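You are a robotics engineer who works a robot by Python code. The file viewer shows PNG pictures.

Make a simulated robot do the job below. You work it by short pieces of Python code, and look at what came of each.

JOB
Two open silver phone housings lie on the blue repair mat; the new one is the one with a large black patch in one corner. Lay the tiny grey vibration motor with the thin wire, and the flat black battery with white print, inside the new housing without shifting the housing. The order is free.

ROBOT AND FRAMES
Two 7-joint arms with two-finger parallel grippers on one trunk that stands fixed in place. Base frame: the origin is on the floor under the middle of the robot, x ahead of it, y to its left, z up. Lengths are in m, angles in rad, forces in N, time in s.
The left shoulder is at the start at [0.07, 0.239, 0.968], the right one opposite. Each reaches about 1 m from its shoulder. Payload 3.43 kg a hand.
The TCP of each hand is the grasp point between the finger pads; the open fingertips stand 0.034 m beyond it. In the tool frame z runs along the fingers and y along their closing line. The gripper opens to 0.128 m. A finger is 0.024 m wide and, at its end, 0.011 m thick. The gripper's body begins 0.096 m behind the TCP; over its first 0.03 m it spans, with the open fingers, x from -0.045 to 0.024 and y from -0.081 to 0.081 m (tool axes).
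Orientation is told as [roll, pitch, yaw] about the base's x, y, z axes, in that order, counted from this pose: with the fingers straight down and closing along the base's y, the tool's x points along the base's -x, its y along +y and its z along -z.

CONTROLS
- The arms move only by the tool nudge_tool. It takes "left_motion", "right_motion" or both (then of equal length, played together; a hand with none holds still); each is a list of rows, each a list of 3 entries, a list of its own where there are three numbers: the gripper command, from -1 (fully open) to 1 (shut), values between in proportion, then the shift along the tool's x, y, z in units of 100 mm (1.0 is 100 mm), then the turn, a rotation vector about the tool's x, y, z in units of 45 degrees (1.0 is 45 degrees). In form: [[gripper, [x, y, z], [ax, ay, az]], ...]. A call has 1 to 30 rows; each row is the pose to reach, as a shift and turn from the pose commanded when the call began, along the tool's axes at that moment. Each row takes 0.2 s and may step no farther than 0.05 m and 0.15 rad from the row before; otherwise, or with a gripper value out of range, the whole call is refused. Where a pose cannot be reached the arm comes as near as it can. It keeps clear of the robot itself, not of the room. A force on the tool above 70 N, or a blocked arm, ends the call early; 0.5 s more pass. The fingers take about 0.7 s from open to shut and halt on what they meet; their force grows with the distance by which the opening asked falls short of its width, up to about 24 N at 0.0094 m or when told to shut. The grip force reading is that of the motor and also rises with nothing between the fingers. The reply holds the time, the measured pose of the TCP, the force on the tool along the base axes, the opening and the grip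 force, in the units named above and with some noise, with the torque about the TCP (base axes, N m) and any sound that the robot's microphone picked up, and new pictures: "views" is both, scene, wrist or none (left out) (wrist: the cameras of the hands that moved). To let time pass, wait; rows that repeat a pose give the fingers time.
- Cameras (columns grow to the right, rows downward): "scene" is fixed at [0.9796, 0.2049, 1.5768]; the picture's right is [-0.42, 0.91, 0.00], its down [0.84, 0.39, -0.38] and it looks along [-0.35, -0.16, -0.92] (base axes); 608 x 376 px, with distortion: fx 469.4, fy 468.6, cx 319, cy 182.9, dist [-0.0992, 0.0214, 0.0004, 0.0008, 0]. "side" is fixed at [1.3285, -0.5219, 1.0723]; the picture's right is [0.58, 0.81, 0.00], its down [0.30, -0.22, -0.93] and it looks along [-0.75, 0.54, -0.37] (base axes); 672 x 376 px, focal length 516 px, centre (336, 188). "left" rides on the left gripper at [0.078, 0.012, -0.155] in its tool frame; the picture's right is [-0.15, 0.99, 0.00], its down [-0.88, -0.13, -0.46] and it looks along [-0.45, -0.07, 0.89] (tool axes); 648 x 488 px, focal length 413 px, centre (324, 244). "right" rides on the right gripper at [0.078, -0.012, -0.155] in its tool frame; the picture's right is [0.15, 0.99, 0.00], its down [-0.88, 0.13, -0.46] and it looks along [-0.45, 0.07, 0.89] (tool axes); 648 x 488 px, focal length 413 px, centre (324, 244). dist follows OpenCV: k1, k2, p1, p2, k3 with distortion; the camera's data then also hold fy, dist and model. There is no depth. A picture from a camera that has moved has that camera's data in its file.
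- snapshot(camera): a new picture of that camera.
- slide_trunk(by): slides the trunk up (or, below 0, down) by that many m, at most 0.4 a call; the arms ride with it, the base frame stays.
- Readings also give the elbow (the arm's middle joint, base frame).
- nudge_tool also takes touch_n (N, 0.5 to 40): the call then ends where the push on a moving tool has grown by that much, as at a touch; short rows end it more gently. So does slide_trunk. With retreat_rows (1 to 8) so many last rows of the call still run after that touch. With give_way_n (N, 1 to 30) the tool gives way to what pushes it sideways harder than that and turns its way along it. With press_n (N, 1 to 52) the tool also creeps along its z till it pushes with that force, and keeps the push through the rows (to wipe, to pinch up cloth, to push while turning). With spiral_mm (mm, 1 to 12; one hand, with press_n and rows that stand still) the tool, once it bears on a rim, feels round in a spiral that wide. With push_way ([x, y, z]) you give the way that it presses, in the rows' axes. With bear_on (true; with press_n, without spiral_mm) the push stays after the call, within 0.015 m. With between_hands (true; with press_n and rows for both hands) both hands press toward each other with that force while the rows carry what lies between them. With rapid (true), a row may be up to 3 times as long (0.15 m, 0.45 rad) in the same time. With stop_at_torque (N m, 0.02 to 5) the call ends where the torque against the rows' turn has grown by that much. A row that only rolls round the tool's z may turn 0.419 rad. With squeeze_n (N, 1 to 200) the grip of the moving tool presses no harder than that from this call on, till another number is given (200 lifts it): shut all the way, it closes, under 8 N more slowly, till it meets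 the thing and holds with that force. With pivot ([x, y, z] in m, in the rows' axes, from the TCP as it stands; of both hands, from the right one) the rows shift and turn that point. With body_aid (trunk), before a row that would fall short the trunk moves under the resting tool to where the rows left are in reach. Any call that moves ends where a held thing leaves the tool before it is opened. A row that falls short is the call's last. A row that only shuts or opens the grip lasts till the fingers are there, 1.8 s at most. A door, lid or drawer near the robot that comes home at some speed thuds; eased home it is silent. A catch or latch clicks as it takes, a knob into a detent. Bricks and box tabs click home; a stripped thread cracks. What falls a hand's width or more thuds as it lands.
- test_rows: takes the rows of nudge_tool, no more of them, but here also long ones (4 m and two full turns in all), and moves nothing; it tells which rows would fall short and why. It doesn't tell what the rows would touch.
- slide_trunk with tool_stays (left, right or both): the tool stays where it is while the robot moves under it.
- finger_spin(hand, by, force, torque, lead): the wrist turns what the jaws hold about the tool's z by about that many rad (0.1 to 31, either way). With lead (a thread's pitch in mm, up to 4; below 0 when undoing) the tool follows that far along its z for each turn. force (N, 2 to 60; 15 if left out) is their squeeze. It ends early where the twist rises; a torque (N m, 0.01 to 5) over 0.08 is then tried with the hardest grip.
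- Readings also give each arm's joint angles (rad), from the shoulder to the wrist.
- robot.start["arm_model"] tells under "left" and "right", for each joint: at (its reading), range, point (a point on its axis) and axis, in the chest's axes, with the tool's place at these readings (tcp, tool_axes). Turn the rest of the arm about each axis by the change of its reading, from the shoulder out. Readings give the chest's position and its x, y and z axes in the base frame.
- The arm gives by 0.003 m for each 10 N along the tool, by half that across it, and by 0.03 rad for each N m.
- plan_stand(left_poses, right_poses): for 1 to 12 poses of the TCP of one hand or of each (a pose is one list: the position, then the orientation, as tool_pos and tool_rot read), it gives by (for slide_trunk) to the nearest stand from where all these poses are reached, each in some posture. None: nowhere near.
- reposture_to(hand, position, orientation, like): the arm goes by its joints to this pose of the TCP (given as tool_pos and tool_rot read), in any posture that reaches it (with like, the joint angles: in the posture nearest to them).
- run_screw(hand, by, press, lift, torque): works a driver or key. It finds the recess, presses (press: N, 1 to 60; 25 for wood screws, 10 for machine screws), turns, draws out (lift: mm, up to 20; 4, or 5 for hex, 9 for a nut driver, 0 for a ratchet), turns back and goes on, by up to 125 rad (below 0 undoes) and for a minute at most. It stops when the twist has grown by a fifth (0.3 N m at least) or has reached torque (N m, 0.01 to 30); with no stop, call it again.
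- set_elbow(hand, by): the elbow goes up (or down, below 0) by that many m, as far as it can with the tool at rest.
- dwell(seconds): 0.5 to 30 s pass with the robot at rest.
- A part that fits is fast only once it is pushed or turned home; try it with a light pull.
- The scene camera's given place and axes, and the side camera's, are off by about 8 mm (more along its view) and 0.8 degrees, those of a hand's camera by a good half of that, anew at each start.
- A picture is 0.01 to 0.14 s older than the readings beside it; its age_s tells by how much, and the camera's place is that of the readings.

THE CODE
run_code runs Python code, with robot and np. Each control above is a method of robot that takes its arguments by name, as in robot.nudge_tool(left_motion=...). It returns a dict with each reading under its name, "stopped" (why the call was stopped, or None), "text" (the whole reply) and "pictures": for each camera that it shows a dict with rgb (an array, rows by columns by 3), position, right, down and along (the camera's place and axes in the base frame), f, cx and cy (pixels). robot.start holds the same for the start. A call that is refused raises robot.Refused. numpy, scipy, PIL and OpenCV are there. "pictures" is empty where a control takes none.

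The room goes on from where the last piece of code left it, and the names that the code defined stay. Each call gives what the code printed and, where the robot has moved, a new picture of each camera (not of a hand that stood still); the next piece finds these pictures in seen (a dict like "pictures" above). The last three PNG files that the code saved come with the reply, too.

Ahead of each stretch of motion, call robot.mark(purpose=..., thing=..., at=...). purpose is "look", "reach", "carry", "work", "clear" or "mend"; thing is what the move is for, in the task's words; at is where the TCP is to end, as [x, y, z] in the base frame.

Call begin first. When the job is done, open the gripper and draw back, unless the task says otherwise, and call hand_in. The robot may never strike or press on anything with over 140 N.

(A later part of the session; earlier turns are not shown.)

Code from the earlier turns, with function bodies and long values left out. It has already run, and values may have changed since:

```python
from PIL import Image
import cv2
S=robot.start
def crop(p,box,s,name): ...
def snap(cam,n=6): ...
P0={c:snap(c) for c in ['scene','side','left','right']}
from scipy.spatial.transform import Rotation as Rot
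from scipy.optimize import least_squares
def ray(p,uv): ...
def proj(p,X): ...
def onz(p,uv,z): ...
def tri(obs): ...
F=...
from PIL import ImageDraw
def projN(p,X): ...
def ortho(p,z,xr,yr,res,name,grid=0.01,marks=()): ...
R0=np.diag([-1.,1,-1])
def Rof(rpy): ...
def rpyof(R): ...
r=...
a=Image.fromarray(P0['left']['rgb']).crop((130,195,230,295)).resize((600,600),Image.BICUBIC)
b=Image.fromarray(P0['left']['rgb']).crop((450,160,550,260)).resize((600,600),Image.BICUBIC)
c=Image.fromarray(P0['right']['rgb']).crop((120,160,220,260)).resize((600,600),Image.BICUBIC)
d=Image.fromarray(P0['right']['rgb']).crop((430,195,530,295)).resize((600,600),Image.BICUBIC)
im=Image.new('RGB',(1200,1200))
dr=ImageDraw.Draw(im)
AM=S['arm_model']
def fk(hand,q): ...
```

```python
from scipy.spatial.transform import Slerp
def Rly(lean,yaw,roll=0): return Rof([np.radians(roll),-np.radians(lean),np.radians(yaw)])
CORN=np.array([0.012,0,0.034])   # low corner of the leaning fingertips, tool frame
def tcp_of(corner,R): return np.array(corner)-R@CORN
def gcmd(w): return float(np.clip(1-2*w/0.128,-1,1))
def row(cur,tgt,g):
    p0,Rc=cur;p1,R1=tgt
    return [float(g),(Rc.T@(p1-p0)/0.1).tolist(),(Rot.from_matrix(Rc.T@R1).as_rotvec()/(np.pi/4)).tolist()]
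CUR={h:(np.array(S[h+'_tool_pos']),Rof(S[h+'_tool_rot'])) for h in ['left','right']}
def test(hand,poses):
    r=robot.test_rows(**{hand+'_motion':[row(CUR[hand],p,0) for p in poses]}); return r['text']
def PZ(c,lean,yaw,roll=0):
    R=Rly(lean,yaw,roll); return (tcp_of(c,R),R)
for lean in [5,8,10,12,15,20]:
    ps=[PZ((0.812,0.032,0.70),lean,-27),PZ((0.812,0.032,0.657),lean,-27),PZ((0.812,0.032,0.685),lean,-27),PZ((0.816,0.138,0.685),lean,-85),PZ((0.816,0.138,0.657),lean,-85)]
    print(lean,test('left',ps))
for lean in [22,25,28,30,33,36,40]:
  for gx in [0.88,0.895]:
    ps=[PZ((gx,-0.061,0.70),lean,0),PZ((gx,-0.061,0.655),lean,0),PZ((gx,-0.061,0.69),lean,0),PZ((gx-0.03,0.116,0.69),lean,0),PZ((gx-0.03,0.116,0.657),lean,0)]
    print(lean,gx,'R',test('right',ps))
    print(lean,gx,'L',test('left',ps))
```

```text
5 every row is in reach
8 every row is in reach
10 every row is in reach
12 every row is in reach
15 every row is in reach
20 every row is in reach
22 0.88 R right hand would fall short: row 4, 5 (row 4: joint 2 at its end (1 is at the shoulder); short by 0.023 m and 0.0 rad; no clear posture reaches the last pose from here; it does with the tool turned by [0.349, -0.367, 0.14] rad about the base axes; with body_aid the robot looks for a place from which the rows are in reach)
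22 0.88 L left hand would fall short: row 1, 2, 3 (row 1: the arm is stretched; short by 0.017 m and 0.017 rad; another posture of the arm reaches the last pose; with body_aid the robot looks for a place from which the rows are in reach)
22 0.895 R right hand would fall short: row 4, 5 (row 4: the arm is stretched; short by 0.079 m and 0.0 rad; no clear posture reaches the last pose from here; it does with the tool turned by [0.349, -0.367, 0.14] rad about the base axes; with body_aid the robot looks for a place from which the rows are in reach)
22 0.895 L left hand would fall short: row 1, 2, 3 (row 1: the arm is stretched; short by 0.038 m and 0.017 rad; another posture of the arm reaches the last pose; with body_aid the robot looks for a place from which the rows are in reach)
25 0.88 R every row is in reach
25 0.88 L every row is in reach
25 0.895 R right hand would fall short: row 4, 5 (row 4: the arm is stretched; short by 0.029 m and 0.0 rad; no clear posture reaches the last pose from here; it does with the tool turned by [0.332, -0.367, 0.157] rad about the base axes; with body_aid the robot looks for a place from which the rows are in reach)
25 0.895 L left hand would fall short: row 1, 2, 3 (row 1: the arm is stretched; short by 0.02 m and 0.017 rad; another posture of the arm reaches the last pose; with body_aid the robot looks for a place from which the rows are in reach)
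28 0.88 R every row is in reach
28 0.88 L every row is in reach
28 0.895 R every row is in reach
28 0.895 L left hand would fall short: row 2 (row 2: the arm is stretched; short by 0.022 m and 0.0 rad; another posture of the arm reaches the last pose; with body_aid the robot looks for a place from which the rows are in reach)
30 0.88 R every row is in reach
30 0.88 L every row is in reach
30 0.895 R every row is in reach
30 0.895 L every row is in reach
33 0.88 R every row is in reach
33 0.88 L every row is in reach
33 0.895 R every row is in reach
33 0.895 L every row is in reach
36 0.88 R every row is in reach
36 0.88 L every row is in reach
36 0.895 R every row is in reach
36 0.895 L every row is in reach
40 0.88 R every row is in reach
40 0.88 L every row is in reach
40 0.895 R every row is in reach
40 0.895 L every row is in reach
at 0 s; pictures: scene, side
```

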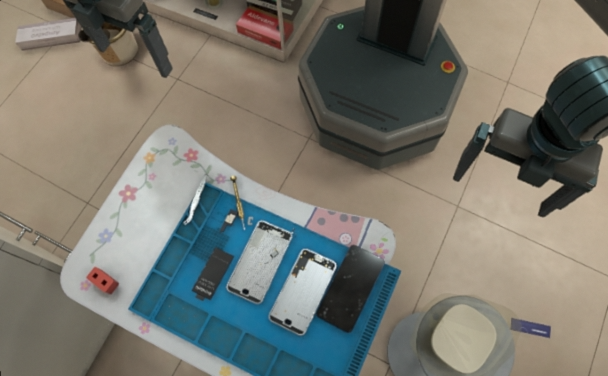

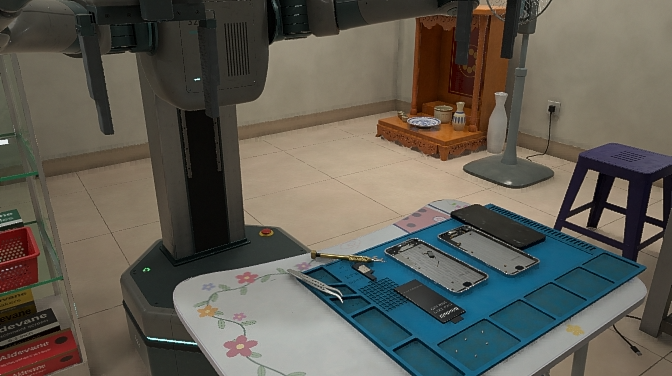

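```python
LOG=[]
GW={'left':0.128,'right':0.128}
def interp(a,b,s):
    return (a[0]+(b[0]-a[0])*s, a[1]@Rot.from_rotvec(Rot.from_matrix(a[1].T@b[1]).as_rotvec()*s).as_matrix())
def ease(t): return 0.5*t+0.5*(3*t*t-2*t**3)
def send(hand,poses,ws,**kw):
    rows=[row(CUR[hand],p,gcmd(w)) for p,w in zip(poses,ws)]
    r=robot.nudge_tool(**{hand+'_motion':rows},**kw)
    m=(np.array(r[hand+'_tool_pos']),Rof(r[hand+'_tool_rot']))
    CUR[hand]=m if r['stopped'] else poses[-1]
    GW[hand]=ws[-1]; LOG.append(r)
    print('stopped',r['stopped'],'t',r['t'],'tcp',m[0],'err',m[0]-poses[-1][0],'rpy',np.degrees(r[hand+'_tool_rot']),'corner',m[0]+m[1]@CORN,'F',r[hand+'_force'],'w',r[hand+'_grip_width'],'ff',r[hand+'_finger_force'])
    return r
def move(hand,tgt,w=None,n=None,**kw):
    a=CUR[hand]; w0=GW[hand]; w=w0 if w is None else w
    d=np.linalg.norm(tgt[0]-a[0]); an=np.linalg.norm(Rot.from_matrix(a[1].T@tgt[1]).as_rotvec())
    n=n or max(2,int(np.ceil(max(d/0.035,an/0.11))))
    ss=[ease((i+1)/n) for i in range(n)]
    return send(hand,[interp(a,tgt,s) for s in ss],[w0+(w-w0)*s for s in ss],**kw)
def hsnap(hand,n=8):
    ims=[];T=[];E=[];W=[];Fo=[]
    for i in range(n):
        r=robot.snapshot(camera=hand); p=r['pictures'][hand]; ims.append(p['rgb'].astype(float))
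        T.append(r[hand+'_tool_pos']);E.append(r[hand+'_tool_rot']);W.append(r[hand+'_grip_width']);Fo.append(r[hand+'_force'])
    p=dict(p); p['rgb']=np.clip(np.mean(ims,0)+.5,0,255).astype(np.uint8)
    p['T']=np.mean(T,0);p['R']=Rof(np.mean(E,0));p['w']=np.mean(W);p['F']=np.mean(Fo,0)
    print('snap T',p['T'],np.std(T,0),'rpy',np.degrees(np.mean(E,0)),'w %.4f'%p['w'],'F',p['F'],'corner',p['T']+p['R']@CORN)
    return p
print(robot.snapshot(camera='left')['text'])
try:
    L0=hsnap('left'); RR0=hsnap('right'); CUR['left']=(L0['T'],L0['R'])
except Exception as e: print('ERR',repr(e))
hov=PZ((0.812,0.033,0.695),15,-28)
robot.mark(purpose='reach',thing='vibration motor',at=PZ((0.817,0.03,0.657),15,-28)[0].tolist())
tgt=PZ((0.768,0.108,0.745),12,-21)
r=move('left',tgt,w=0.04)
print(r['text'])
```

```text
taken
ERR KeyError('left_tool_pos')
stopped None t 3.3 tcp [0.7711 0.1073 0.7814] err [-0.0013  0.001   0.0006] rpy [ -0.2292 -12.204  -20.913 ] corner [0.7668 0.1088 0.7456] F [0.2, 0.9, 0.4] w 0.0402 ff 0.0
t: 3.3
left_tool_pos: [0.7711, 0.1073, 0.7814]
left_tool_rot: [-0.004, -0.213, -0.365]
left_force: [0.2, 0.9, 0.4]
left_wrist_torque: [-0.02, -0.02, -0.02]
left_grip_width: 0.0402
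left_finger_force: 0.0
left_joint angles: [1.602, 0.368, -1.487, 1.246, 1.463, -1.48, 0.515]
left_elbow: [0.4804, 0.3661, 0.982]
right_tool_pos: [0.6479, -0.3171, 0.9222]
right_tool_rot: [0.0, 0.002, 0.001]
right_force: [0.0, 0.0, -0.1]
right_wrist_torque: [0.05, 0.01, 0.01]
right_grip_width: 0.1279
right_finger_force: 0.0
right_joint angles: [1.679, 0.737, -1.203, 1.485, -1.525, 2.014, -2.368]
right_elbow: [0.4046, -0.5067, 1.0171]
left joints allow a turn about the tool's z of: [3.491, -2.443]
trunk travel left (down, up): [-0.448, 0.492]
chest position: [0.0047, -0.0005, 0.9662]
chest axes: [[1.0, 0.0, -0.0049], [0.0, 1.0, 0.0007], [0.0049, -0.0007, 1.0]]
at 3 s; pictures: scene, left, side
```

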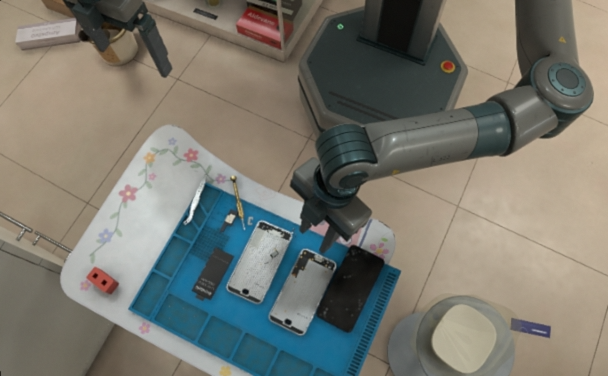

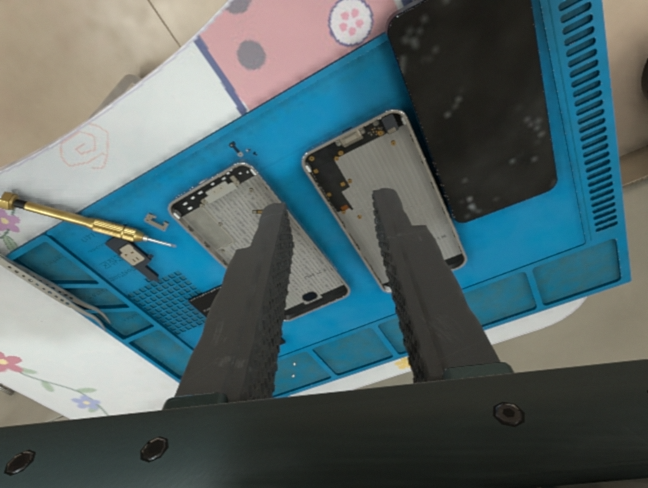

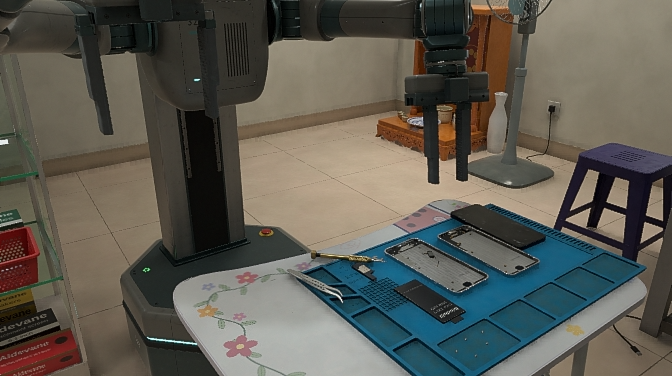

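```python
L1=snap('left',8); P1={c:snap(c) for c in ['scene','side']}; Rn=snap('right',1)
def Cm(p):
    M=np.array([p['right'],p['down'],p['along']]).T; u,_,v=np.linalg.svd(M); return u@v
for p,rr,h in [(P0['left'],S,'left'),(L1,r,'left'),(P0['right'],S,'right'),(Rn,r,'right')]:
    R=Rof(rr[h+'_tool_rot']); print(p['position'],R.T@(p['position']-np.array(rr[h+'_tool_pos'])),(R.T@Cm(p)).T.ravel())
crop(L1,(270,90,480,300),5,'a.png')
crop(L1,(90,120,360,340),4,'b.png')
crop(P1['side'],(400,120,500,200),10,'c.png')
```

```text
[0.5551 0.3638 1.0955] [ 0.0763  0.0128 -0.1539] [-0.1461  0.9893  0.0029 -0.8792 -0.1285 -0.4589 -0.4536 -0.0696  0.8885]
[0.6748 0.1563 0.9171] [ 0.0763  0.0108 -0.1554] [-0.1463  0.9892 -0.0023 -0.8801 -0.1312 -0.4562 -0.4516 -0.0647  0.8899]
[ 0.5713 -0.3283  1.0779] [ 0.0782 -0.012  -0.1556] [ 0.1437  0.9896  0.0003 -0.8805  0.128  -0.4565 -0.4518  0.0653  0.8897]
[ 0.5709 -0.3288  1.0771] [ 0.0773 -0.0116 -0.1547] [ 0.1444  0.9895 -0.0004 -0.8806  0.1283 -0.4561 -0.4513  0.0662  0.8899]
at 3 s; pictures: a.png, b.png, c.png
```

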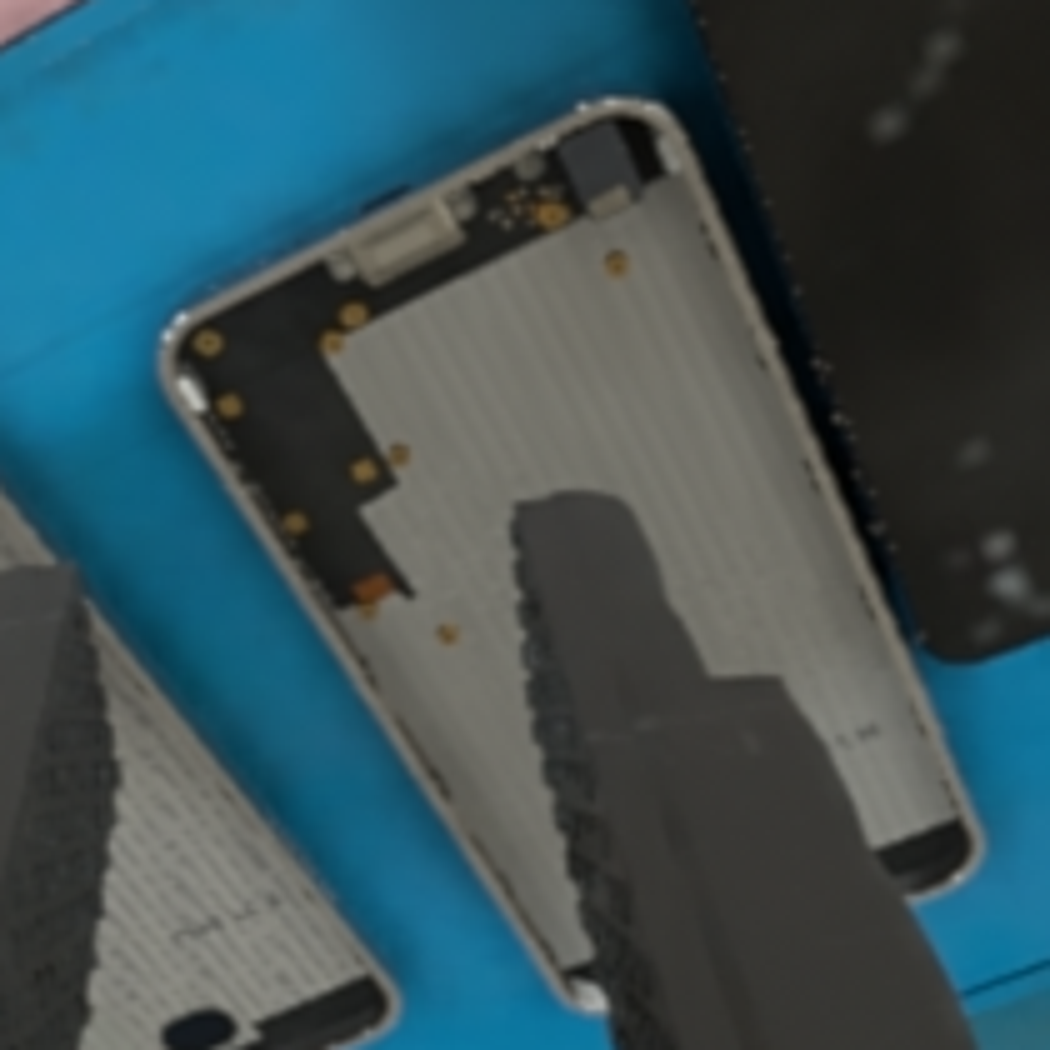

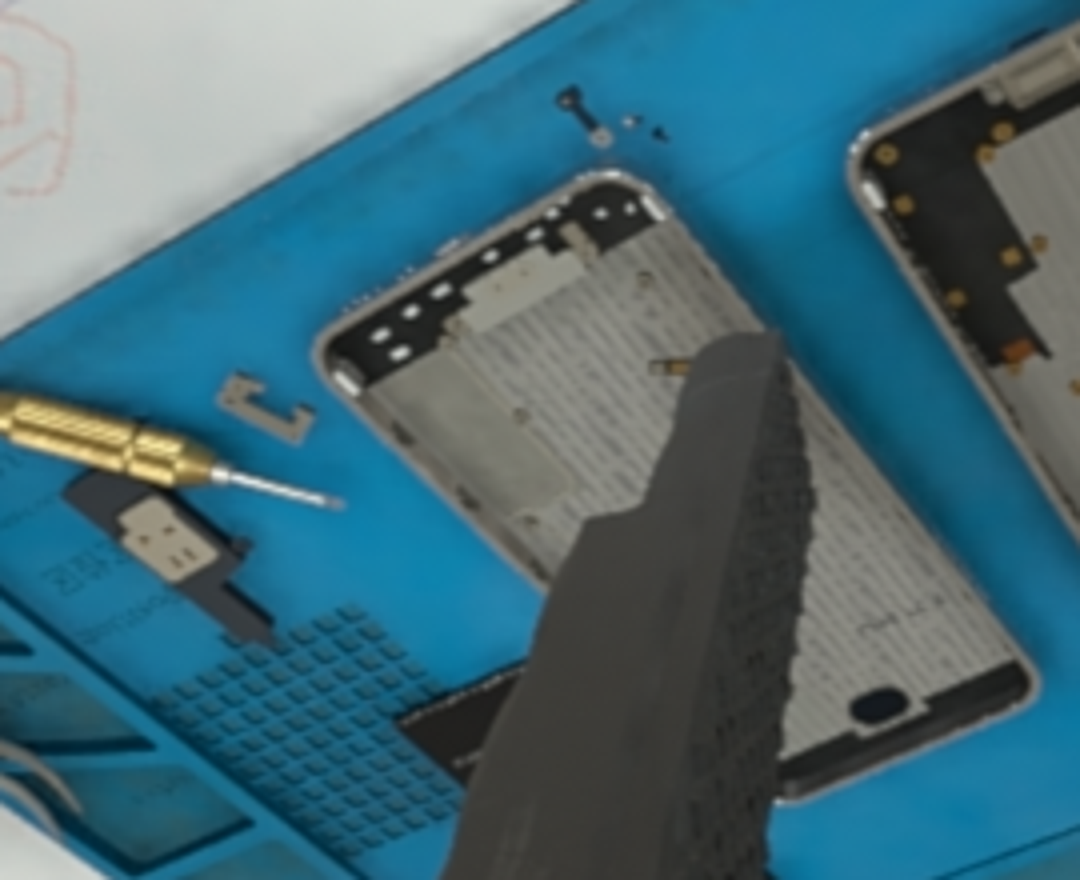

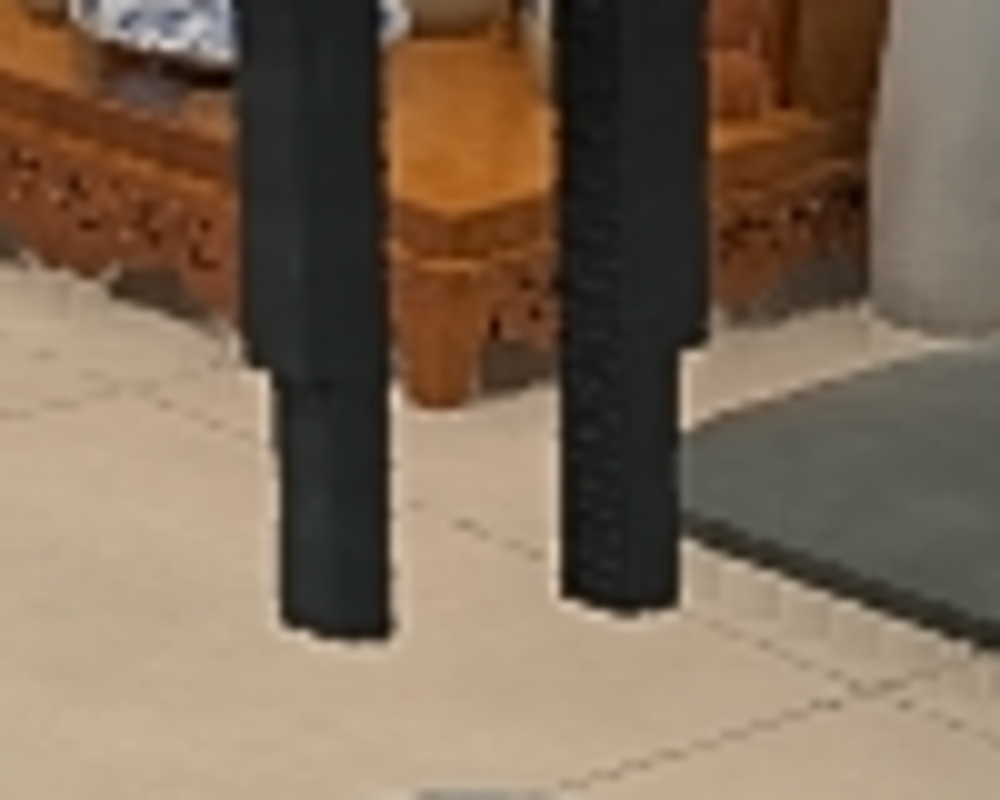

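```python
def mount(hand):
    s=1 if hand=='left' else -1
    pos=np.array([0.0778,s*0.0115,-0.155]); al=np.array([-0.452,-s*0.0663,0.8895]); al/=np.linalg.norm(al)
    ri=np.array([-s*0.1451,0.9894,0]); ri-=al*(al@ri); ri/=np.linalg.norm(ri)
    return pos,np.array([ri,np.cross(al,ri),al]).T
def toolpose(p,hand='left'):
    mp,mR=mount(hand); R=Cm(p)@mR.T; return p['position']-R@mp,R
def corr(p,e):
    C=Cm(p); q=dict(p); q['position']=p['position']+C@e[:3]; C2=C@Rot.from_rotvec(e[3:6]).as_matrix()
    q['right'],q['down'],q['along']=C2.T; return q
V={'L0':(P0['left'],'left'),'L1':(L1,'left'),'scene':(P0['scene'],'scene'),'side':(P0['side'],'side'),'right':(P0['right'],'right')}
OB={k:{('L0' if c=='left' else c):uv for c,uv in o.items()} for k,o in F.items()}
OB['sdtip']['L1']=(175.75,246); del OB['sdtip']['side']
OB['oldspot']['L1']=(310,296.5); OB['batNR']['L1']=(189,299.5); OB['button']['L1']=(351,22)
OB['stA']=dict(L1=(393.2,142.8),side=(470.3,234),scene=(325.8,271.8))
OB['stB']=dict(L1=(359.6,216.6),side=(472.1,252),scene=(294.9,282),right=(614.8,329.8))
OB['stC']=dict(L0=(711/4,220+525/4),side=(280+901/4,190+302/4),scene=(170+577/5,160+754/5))
OB['spk']=dict(L1=(132,254.5),L0=(8.75,297.5),scene=(230,218.6),side=(363.75,269))
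OB['ring']=dict(L1=(240.25,154),L0=(96.5,265.25))
# fingertip corners: view, sign x, sign y, opening, pixel
FT=[('L0',1,-1,.128,(196.2,215.2)),('L0',-1,-1,.128,(209.7,256.3)),('L0',1,1,.128,(466.8,177.7)),('L0',-1,1,.128,(466.5,222.5)),
    ('L1',1,-1,.0401,(285.2,203)),('L1',1,1,.0401,(373,190.6)),
    ('right',1,-1,.128,(120+471/6,160+120/6)),('right',-1,-1,.128,(120+472/6,160+380/6)),('right',1,1,.128,(430+162/6,195+125/6)),('right',-1,1,.128,(430+84/6,195+367/6))]
CAMS=['left','right','scene','side']
def BA(verbose=True):
    global E,PTS,FG
    names=[k for k in OB if len(OB[k])>1]
    X0=np.concatenate([tri([(V[v][0],uv) for v,uv in OB[k].items()])[0] for k in names])
    def res(x):
        e={c:x[6*i:6*i+6] for i,c in enumerate(CAMS)}; fg=x[24:27]; X=x[27:].reshape(-1,3)
        C={v:corr(p,e[c]) for v,(p,c) in V.items()}; out=[]
        for c in CAMS:
            s=0.6 if c in('left','right') else 1
            out+= [e[c][:3]/(np.array([.005,.005,.008])*s), e[c][3:]/(0.009*s)]
        out.append((fg-[0.0115,0.001,0.034])/[0.0007,0.0007,0.0004])
        for k,Xk in zip(names,X):
            for v,uv in OB[k].items(): out.append((proj(C[v],Xk)-uv)/0.5)
        for v,sx,sy,w,uv in FT:
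            T,R=toolpose(*V[v]); out.append((proj(C[v],T+R@np.array([sx*fg[0],sy*(w/2+fg[1]),fg[2]]))-uv)/0.4)
        return np.concatenate(out)
    s=least_squares(res,np.concatenate([np.zeros(24),[.0115,.001,.034],X0]),loss='soft_l1',f_scale=2,x_scale=0.003)
    x=s.x; E={c:x[6*i:6*i+6] for i,c in enumerate(CAMS)}; FG=x[24:27]; PTS=dict(zip(names,x[27:].reshape(-1,3)))
    sd=np.sqrt(np.diag(np.linalg.inv(s.jac.T@s.jac)))
    print('cost',s.cost,len(s.fun),'FG',FG)
    for c in CAMS: print(c,E[c])
    if verbose:
        for i,k in enumerate(names): print(k,PTS[k],sd[27+3*i:30+3*i],{v:np.round(proj(corr(V[v][0],E[V[v][1]]),PTS[k])-uv,1).tolist() for v,uv in OB[k].items()})
BA()
for p in [P0['left'],L1]:
    T,R=toolpose(p); print(T,np.degrees(rpyof(R)))
print(CUR['left'][0],np.degrees(rpyof(CUR['left'][1])))
ortho(corr(L1,E['left']),PTS['oldspot'][2],(0.75,0.98),(-0.11,0.19),0.00025,'a.png')
ortho(corr(P0['scene'],E['scene']),PTS['oldspot'][2]+.003,(0.75,0.98),(-0.11,0.19),0.00025,'b.png')
```

```text
cost 15.186702115046941 149 FG [0.0117 0.0011 0.034 ]
left [-0.0039 -0.0041  0.0016 -0.0001 -0.0007  0.0004]
right [-0.0005 -0.0037 -0.0072  0.0012 -0.0039 -0.0011]
scene [-0.0014  0.0014 -0.0006 -0.0069  0.0018 -0.0036]
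side [-0.0041 -0.0003  0.0052 -0.0066  0.0043  0.0017]
motor [0.8176 0.033  0.6524] [0.001  0.0009 0.0016] {'scene': [0.4, -0.2], 'side': [0.0, -0.1], 'right': [-0.3, 0.1]}
oldspot [0.9099 0.0146 0.6503] [0.0011 0.0007 0.0014] {'scene': [-0.3, 0.1], 'side': [0.1, -0.2], 'L1': [-0.0, -0.1]}
newspot [0.9258 0.1159 0.6502] [0.0013 0.0009 0.0017] {'scene': [0.0, 0.2], 'side': [-0.5, 0.0], 'L0': [0.2, 0.2]}
sdtip [ 0.7995 -0.0443  0.6568] [0.0009 0.0012 0.0018] {'scene': [0.2, 0.4], 'L0': [0.0, -0.0], 'L1': [-0.2, 0.0]}
batFR [ 0.9534 -0.0818  0.6513] [0.0011 0.001  0.0014] {'scene': [-0.1, 0.0], 'side': [0.1, -0.1], 'right': [0.0, -0.1]}
batFL [ 0.9538 -0.0394  0.6512] [0.0012 0.001  0.0014] {'scene': [-0.2, 0.4], 'side': [-0.1, -0.2], 'right': [-0.0, -0.2]}
batNR [ 0.8566 -0.0815  0.6509] [0.0009 0.0009 0.0013] {'scene': [0.1, -0.3], 'side': [-0.2, 0.1], 'L0': [0.3, 0.0], 'L1': [-0.0, 0.2]}
batNL [ 0.857  -0.0393  0.6518] [0.0013 0.0011 0.0016] {'scene': [-0.1, -0.6], 'side': [0.4, 0.1]}
button [0.7279 0.149  0.6462] [0.0007 0.0004 0.0022] {'scene': [0.1, -0.1], 'side': [0.7, 0.0], 'L1': [-0.1, -0.0]}
flower1 [ 0.8342 -0.3148  0.6463] [0.0011 0.001  0.0015] {'scene': [0.1, 0.3], 'side': [-0.3, -0.1], 'right': [0.1, 0.1]}
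flower2 [ 0.6969 -0.2368  0.6459] [0.0009 0.0008 0.0017] {'scene': [0.1, -0.2], 'side': [-0.1, 0.1], 'right': [0.0, 0.1]}
flower3 [0.7216 0.221  0.6464] [0.0011 0.0008 0.0026] {'scene': [-0.2, -0.3], 'L0': [0.2, 0.0]}
stA [0.8073 0.1409 0.6517] [0.001  0.0004 0.0018] {'L1': [0.0, -0.0], 'side': [0.0, -0.0], 'scene': [-0.1, -0.0]}
stB [0.8515 0.0937 0.6514] [0.0011 0.0005 0.0016] {'L1': [0.0, -0.1], 'side': [-0.0, 0.1], 'scene': [-0.4, -0.1], 'right': [0.1, 0.2]}
stC [0.9097 0.1025 0.6512] [0.0012 0.0009 0.0016] {'L0': [0.0, 0.1], 'side': [-0.2, -0.0], 'scene': [0.1, 0.2]}
spk [ 0.7907 -0.0841  0.6524] [0.0008 0.0009 0.0013] {'L1': [0.0, 0.0], 'L0': [-0.4, -0.1], 'scene': [0.2, 0.0], 'side': [0.4, 0.2]}
ring [0.7622 0.0457 0.6516] [0.0012 0.0014 0.0031] {'L1': [0.1, 0.1], 'L0': [-0.1, -0.2]}
[0.6326 0.3522 0.9403] [-0.011   0.1242 -0.0552]
[0.7722 0.1064 0.782 ] [ -0.0799 -12.1842 -20.9821]
[0.7724 0.1063 0.7808] [  0. -12. -21.]
at 3 s; pictures: a.png, b.png
```

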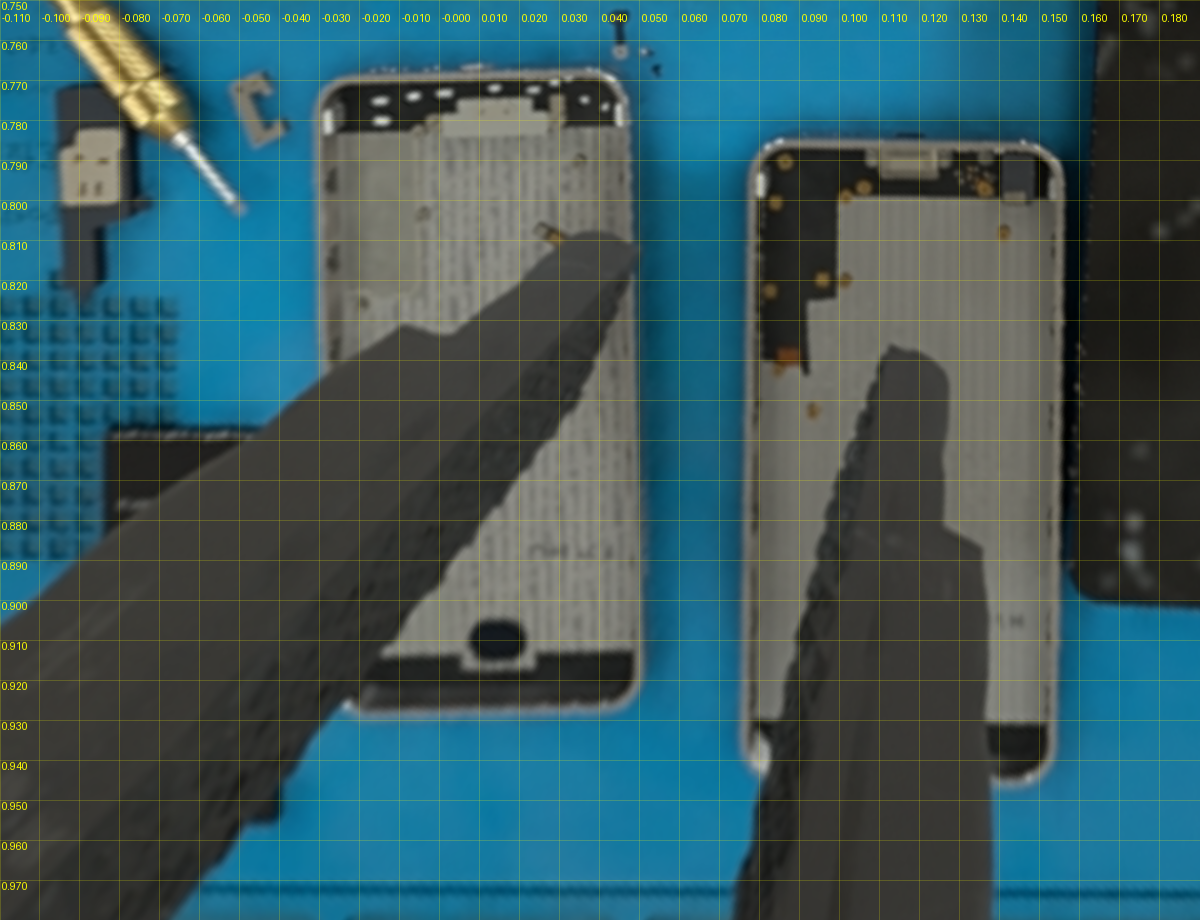

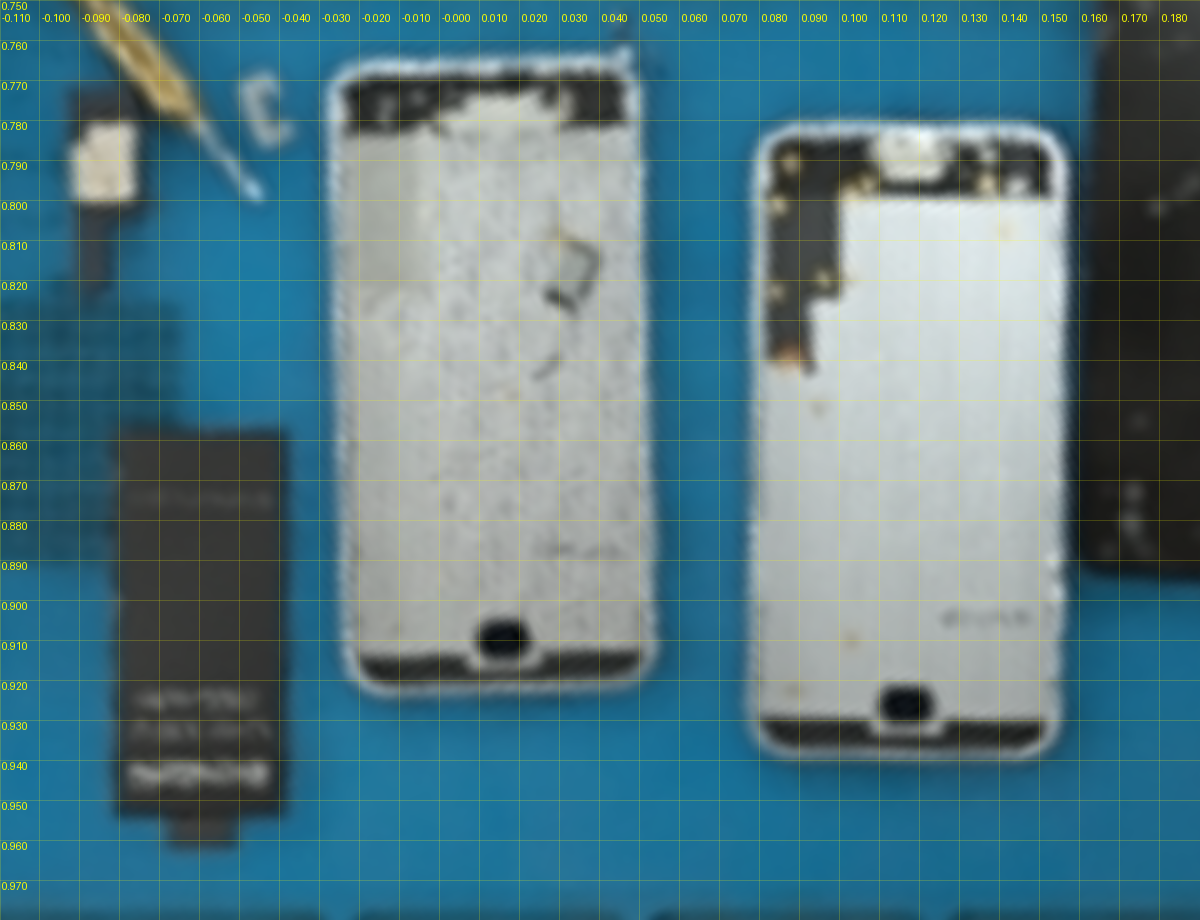

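```python
robot.mark(purpose='reach',thing='vibration motor',at=PZ((0.818,0.032,0.6505),15,-30)[0].tolist())
r=move('left',PZ((0.8175,0.032,0.670),15,-30),w=0.015,n=7)
L2=snap('left',10); P2={c:snap(c) for c in ['scene','side']}
T,R=toolpose(L2); print(T-CUR['left'][0],np.degrees(rpyof(R)),T+R@CORN)
crop(L2,(260,120,400,260),8,'a.png')
ortho(corr(L2,E['left']),0.653,(0.79,0.85),(0.0,0.06),0.00006,'b.png',grid=0.005)
crop(L2,(100,20,600,380),2,'c.png')
```

```text
stopped None t 5.4 tcp [0.8196 0.0324 0.7083] err [-0.0003  0.0018  0.0024] rpy [  0.0573 -15.1834 -30.3095] corner [0.8173 0.0338 0.6723] F [-0.9, 0.2, 0.0] w 0.0143 ff 0.1
[0.     0.0001 0.0024] [  0.1351 -15.2371 -30.3056] [0.8177 0.0322 0.6724]
at 5 s; pictures: scene, left, side, a.png, b.png, c.png
```

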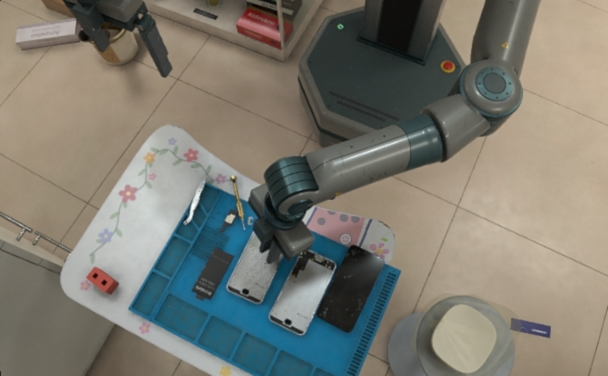

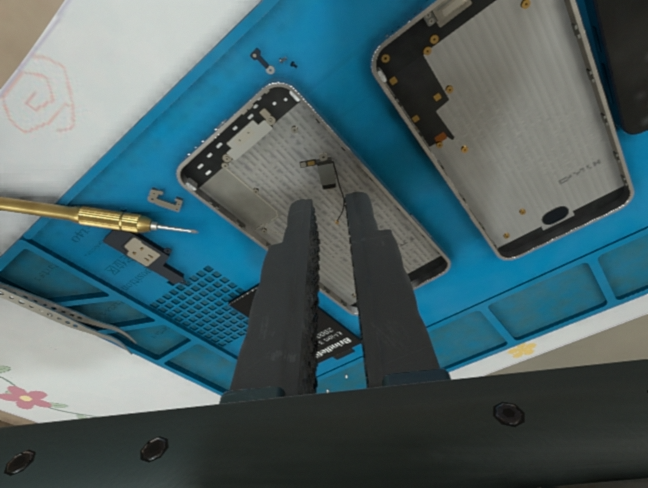

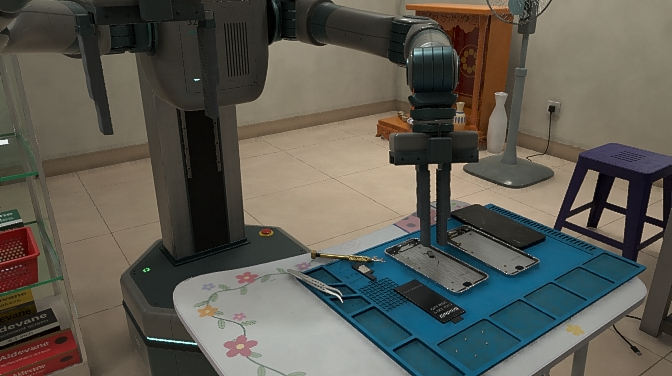

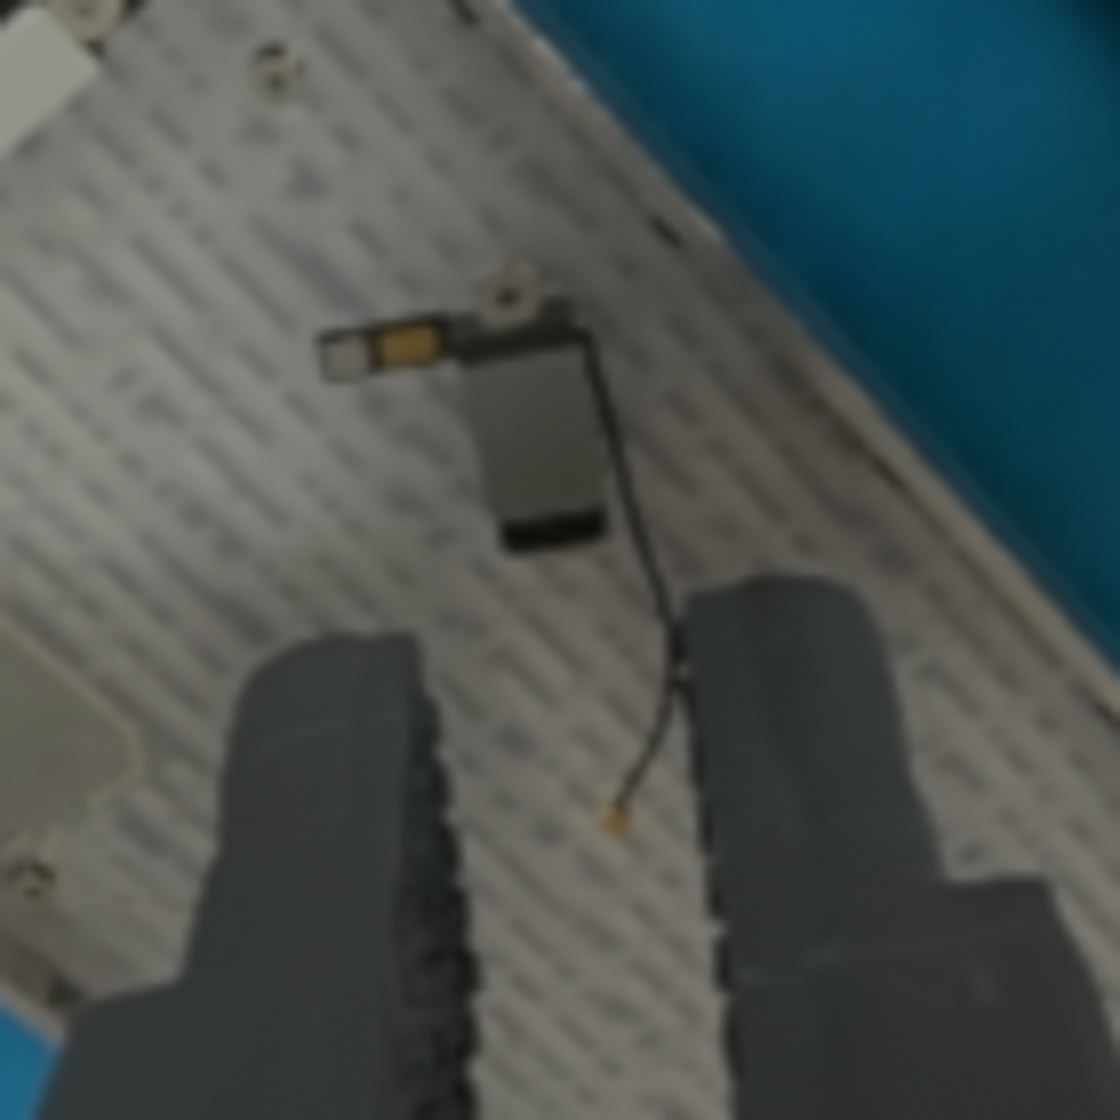

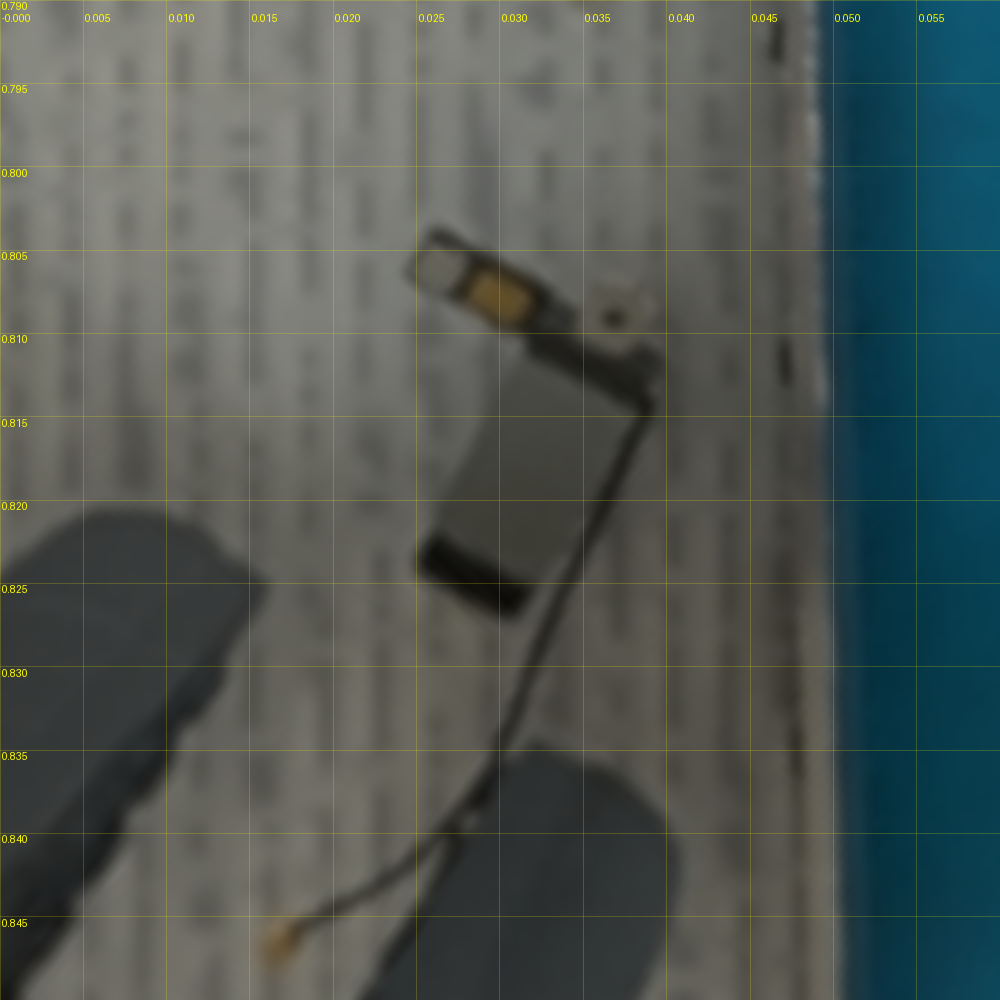

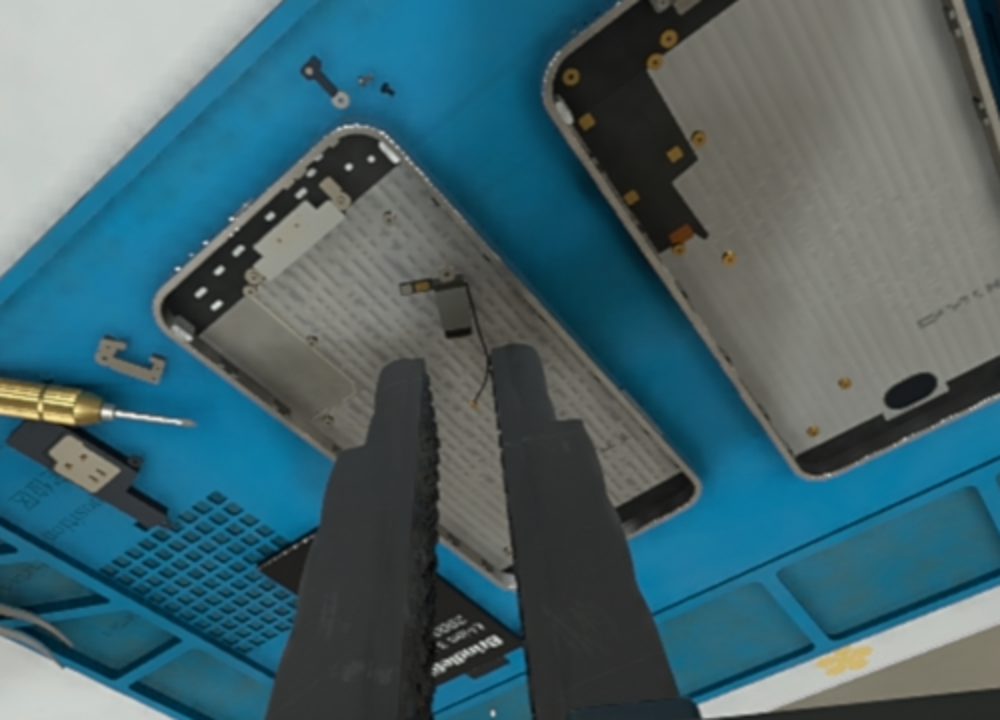

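```python
print(r['text'])
V['L2']=(L2,'left')
OB['sdtip']['L2']=(100+195/2,20+424/2); OB['ring']['L2']=(100+341/2,20+100/2); OB['stB']['L2']=(100+729/2,20+258/2)
OB['stC']['L2']=(100+845/2,20+383.5/2); OB['newspot']['L2']=(100+911/2,20+391/2); OB['batNR']['L2']=(100+257/2,20+566/2)
OB['spk']['L2']=(100+85/2,20+464/2); OB['stA']['L2']=(525.5,3.5)
OB['g1']=dict(L1=(270+208/5,90+344/5),L2=(100+571/2,20+77/2))
OB['g2']=dict(L1=(270+354/5,90+316/5),L2=(100+668.5/2,20+38/2))
OB['g3']=dict(L1=(270+400/5,90+455/5),L2=(100+699/2,20+138/2))
OB['o1']=dict(L1=(90+646/4,120+281/4),L2=(260+274/8,120+72/8),side=(380+356/9,225+203/9))
OB['o2']=dict(L1=(90+520/4,120+416/4),L2=(260+33/8,120+880/8),side=(380+252/9,225+296/9))
OB['flex']=dict(L1=(90+679/4,120+368/4),L2=(260+411/8,120+345/8))
OB['wire']=dict(L2=(260+615/8,120+818/8),side=(380+517/9,225+372/9),scene=(240+287/14,215+686/14))
OB['motor']['L2']=(260+540/8,120+445/8)
OB['batFL']['L2']=(100+525/2,20+645/2)
OB['flower4']=dict(L2=(522.5,349.5),side=(574.5,330),scene=(225.5,371.5))
FT+=[('L2',1,-1,.0147,(260+414/8,120+633/8)),('L2',1,1,.0147,(260+687/8,120+597/8))]
BA()
c2=corr(L2,E['left'])
ortho(c2,PTS['oldspot'][2]+.0055,(0.79,0.85),(0.0,0.06),0.00006,'b.png',grid=0.005)
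ortho(corr(L1,E['left']),PTS['oldspot'][2]+.0055,(0.76,0.94),(-0.04,0.16),0.00017,'a.png')
ortho(c2,PTS['oldspot'][2]+.0055,(0.76,0.94),(-0.04,0.16),0.00017,'c.png')
```

```text
t: 5.4
left_tool_pos: [0.8196, 0.0324, 0.7083]
left_tool_rot: [0.001, -0.265, -0.529]
left_force: [-0.9, 0.2, 0.0]
left_wrist_torque: [-0.03, -0.01, -0.01]
left_grip_width: 0.0143
left_finger_force: 0.1
left_joint angles: [1.504, 0.159, -1.508, 0.934, 1.415, -1.312, 0.255]
left_elbow: [0.4967, 0.277, 0.9399]
right_tool_pos: [0.6479, -0.3172, 0.9222]
right_tool_rot: [0.0, 0.002, 0.001]
right_force: [-0.7, -0.4, 0.1]
right_wrist_torque: [-0.02, -0.02, 0.02]
right_grip_width: 0.1279
right_finger_force: 0.1
right_joint angles: [1.679, 0.737, -1.203, 1.487, -1.525, 2.014, -2.368]
right_elbow: [0.4047, -0.5064, 1.0165]
left joints allow a turn about the tool's z of: [3.142, -2.793]
trunk travel left (down, up): [-0.448, 0.492]
chest position: [0.0049, -0.0008, 0.9666]
chest axes: [[1.0, 0.0, -0.005], [0.0, 1.0, 0.0011], [0.005, -0.0011, 1.0]]
cost 141.1469126029283 213 FG [0.0116 0.0009 0.0339]
left [-0.0035 -0.0041  0.002  -0.     -0.0026 -0.0002]
right [-0.0003 -0.004  -0.0068 -0.0003 -0.0049 -0.001 ]
scene [-0.002   0.0006 -0.0014 -0.0075  0.002  -0.0028]
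side [-0.0041 -0.0006  0.0059 -0.0067  0.0046  0.004 ]
motor [0.8184 0.032  0.6535] [0.0005 0.0004 0.0009] {'scene': [0.0, -0.1], 'side': [0.1, -0.3], 'right': [-0.4, 0.7], 'L2': [-0.1, -0.3]}
oldspot [0.9098 0.0143 0.6502] [0.0007 0.0005 0.0009] {'scene': [-0.1, 0.1], 'side': [0.1, -0.1], 'L1': [-0.1, -0.1]}
newspot [0.926  0.1154 0.6504] [0.0007 0.0003 0.0009] {'scene': [0.1, 0.2], 'side': [-0.4, -0.1], 'L0': [0.3, 0.4], 'L2': [-0.1, -0.1]}
sdtip [ 0.7995 -0.0447  0.6569] [0.0007 0.0011 0.0015] {'scene': [0.3, 0.4], 'L0': [0.2, -0.1], 'L1': [-0.5, 0.2], 'L2': [0.1, -0.0]}
batFR [ 0.9536 -0.0824  0.6518] [0.0008 0.0007 0.001 ] {'scene': [-0.1, 0.0], 'side': [0.1, -0.1], 'right': [-0.0, -0.1]}
batFL [ 0.9539 -0.0402  0.6519] [0.0007 0.0005 0.0008] {'scene': [-0.3, 0.4], 'side': [-0.1, -0.3], 'right': [-0.1, -0.2], 'L2': [0.0, -0.1]}
batNR [ 0.8564 -0.0821  0.6513] [0.0006 0.0007 0.0009] {'scene': [0.2, -0.4], 'side': [-0.4, 0.0], 'L0': [0.3, -0.1], 'L1': [-0.5, 0.5], 'L2': [0.4, -0.2]}
batNL [ 0.8572 -0.0398  0.6522] [0.001  0.0009 0.0013] {'scene': [-0.1, -0.6], 'side': [0.4, 0.1]}
button [0.728  0.1488 0.6461] [0.0005 0.0003 0.0014] {'scene': [0.2, -0.1], 'side': [0.6, 0.0], 'L1': [-0.2, -0.0]}
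flower1 [ 0.8342 -0.3149  0.6473] [0.0009 0.0007 0.0013] {'scene': [0.2, 0.4], 'side': [-0.4, -0.0], 'right': [0.1, 0.1]}
flower2 [ 0.6971 -0.2371  0.6468] [0.0007 0.0007 0.0014] {'scene': [0.1, -0.1], 'side': [-0.2, 0.2], 'right': [0.2, 0.1]}
flower3 [0.7216 0.2205 0.6463] [0.0009 0.0008 0.0022] {'scene': [-0.3, -0.3], 'L0': [0.2, 0.1]}
stA [0.8071 0.1407 0.6514] [0.0005 0.0003 0.0011] {'L1': [-0.1, -0.4], 'side': [-0.1, -0.0], 'scene': [0.1, -0.1], 'L2': [0.1, 0.2]}
stB [0.8516 0.0933 0.6511] [0.0006 0.0003 0.001 ] {'L1': [-0.0, -0.1], 'side': [-0.0, 0.2], 'scene': [-0.3, -0.1], 'right': [0.2, -0.3], 'L2': [0.1, 0.1]}
stC [0.91   0.1016 0.6512] [0.0007 0.0003 0.0009] {'L0': [-0.1, 0.2], 'side': [-0.3, 0.1], 'scene': [-0.1, 0.2], 'L2': [0.1, -0.1]}
spk [ 0.7907 -0.0844  0.6527] [0.0005 0.0007 0.0009] {'L1': [-0.1, 0.3], 'L0': [-0.1, -0.2], 'scene': [0.3, 0.0], 'side': [0.3, 0.3], 'L2': [-0.1, -0.1]}
ring [0.7623 0.0452 0.6514] [0.0005 0.0006 0.0017] {'L1': [-0.2, 0.3], 'L0': [0.1, -0.2], 'L2': [0.1, -0.1]}
g1 [0.7895 0.0862 0.6517] [0.0009 0.0003 0.0022] {'L1': [-0.3, -0.3], 'L2': [0.2, 0.1]}
g2 [0.7954 0.106  0.6527] [0.0008 0.0003 0.0019] {'L1': [-0.3, -0.4], 'L2': [0.2, 0.2]}
g3 [0.8188 0.1014 0.6517] [0.0011 0.0003 0.0021] {'L1': [-0.2, -0.3], 'L2': [0.2, 0.2]}
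o1 [0.7895 0.035  0.6512] [0.0005 0.0005 0.0011] {'L1': [-0.4, -0.5], 'L2': [0.3, 0.2], 'side': [-0.1, -0.1]}
o2 [ 0.8185 -0.0134  0.6612] [0.0007 0.0007 0.001 ] {'L1': [1.0, 26.3], 'L2': [-2.0, -0.8], 'side': [2.7, 0.1]}
flex [0.8073 0.0305 0.6543] [0.0023 0.0019 0.0047] {'L1': [-0.1, -0.0], 'L2': [0.0, 0.0]}
wire [0.8483 0.0156 0.6504] [0.0006 0.0005 0.001 ] {'L2': [0.1, -0.0], 'side': [-0.2, -0.0], 'scene': [-0.1, 0.0]}
flower4 [1.0587 0.0489 0.6456] [0.0009 0.0005 0.0009] {'L2': [0.1, -0.0], 'side': [-0.2, 0.0], 'scene': [-0.1, 0.1]}
at 5 s; pictures: b.png, a.png, c.png
```

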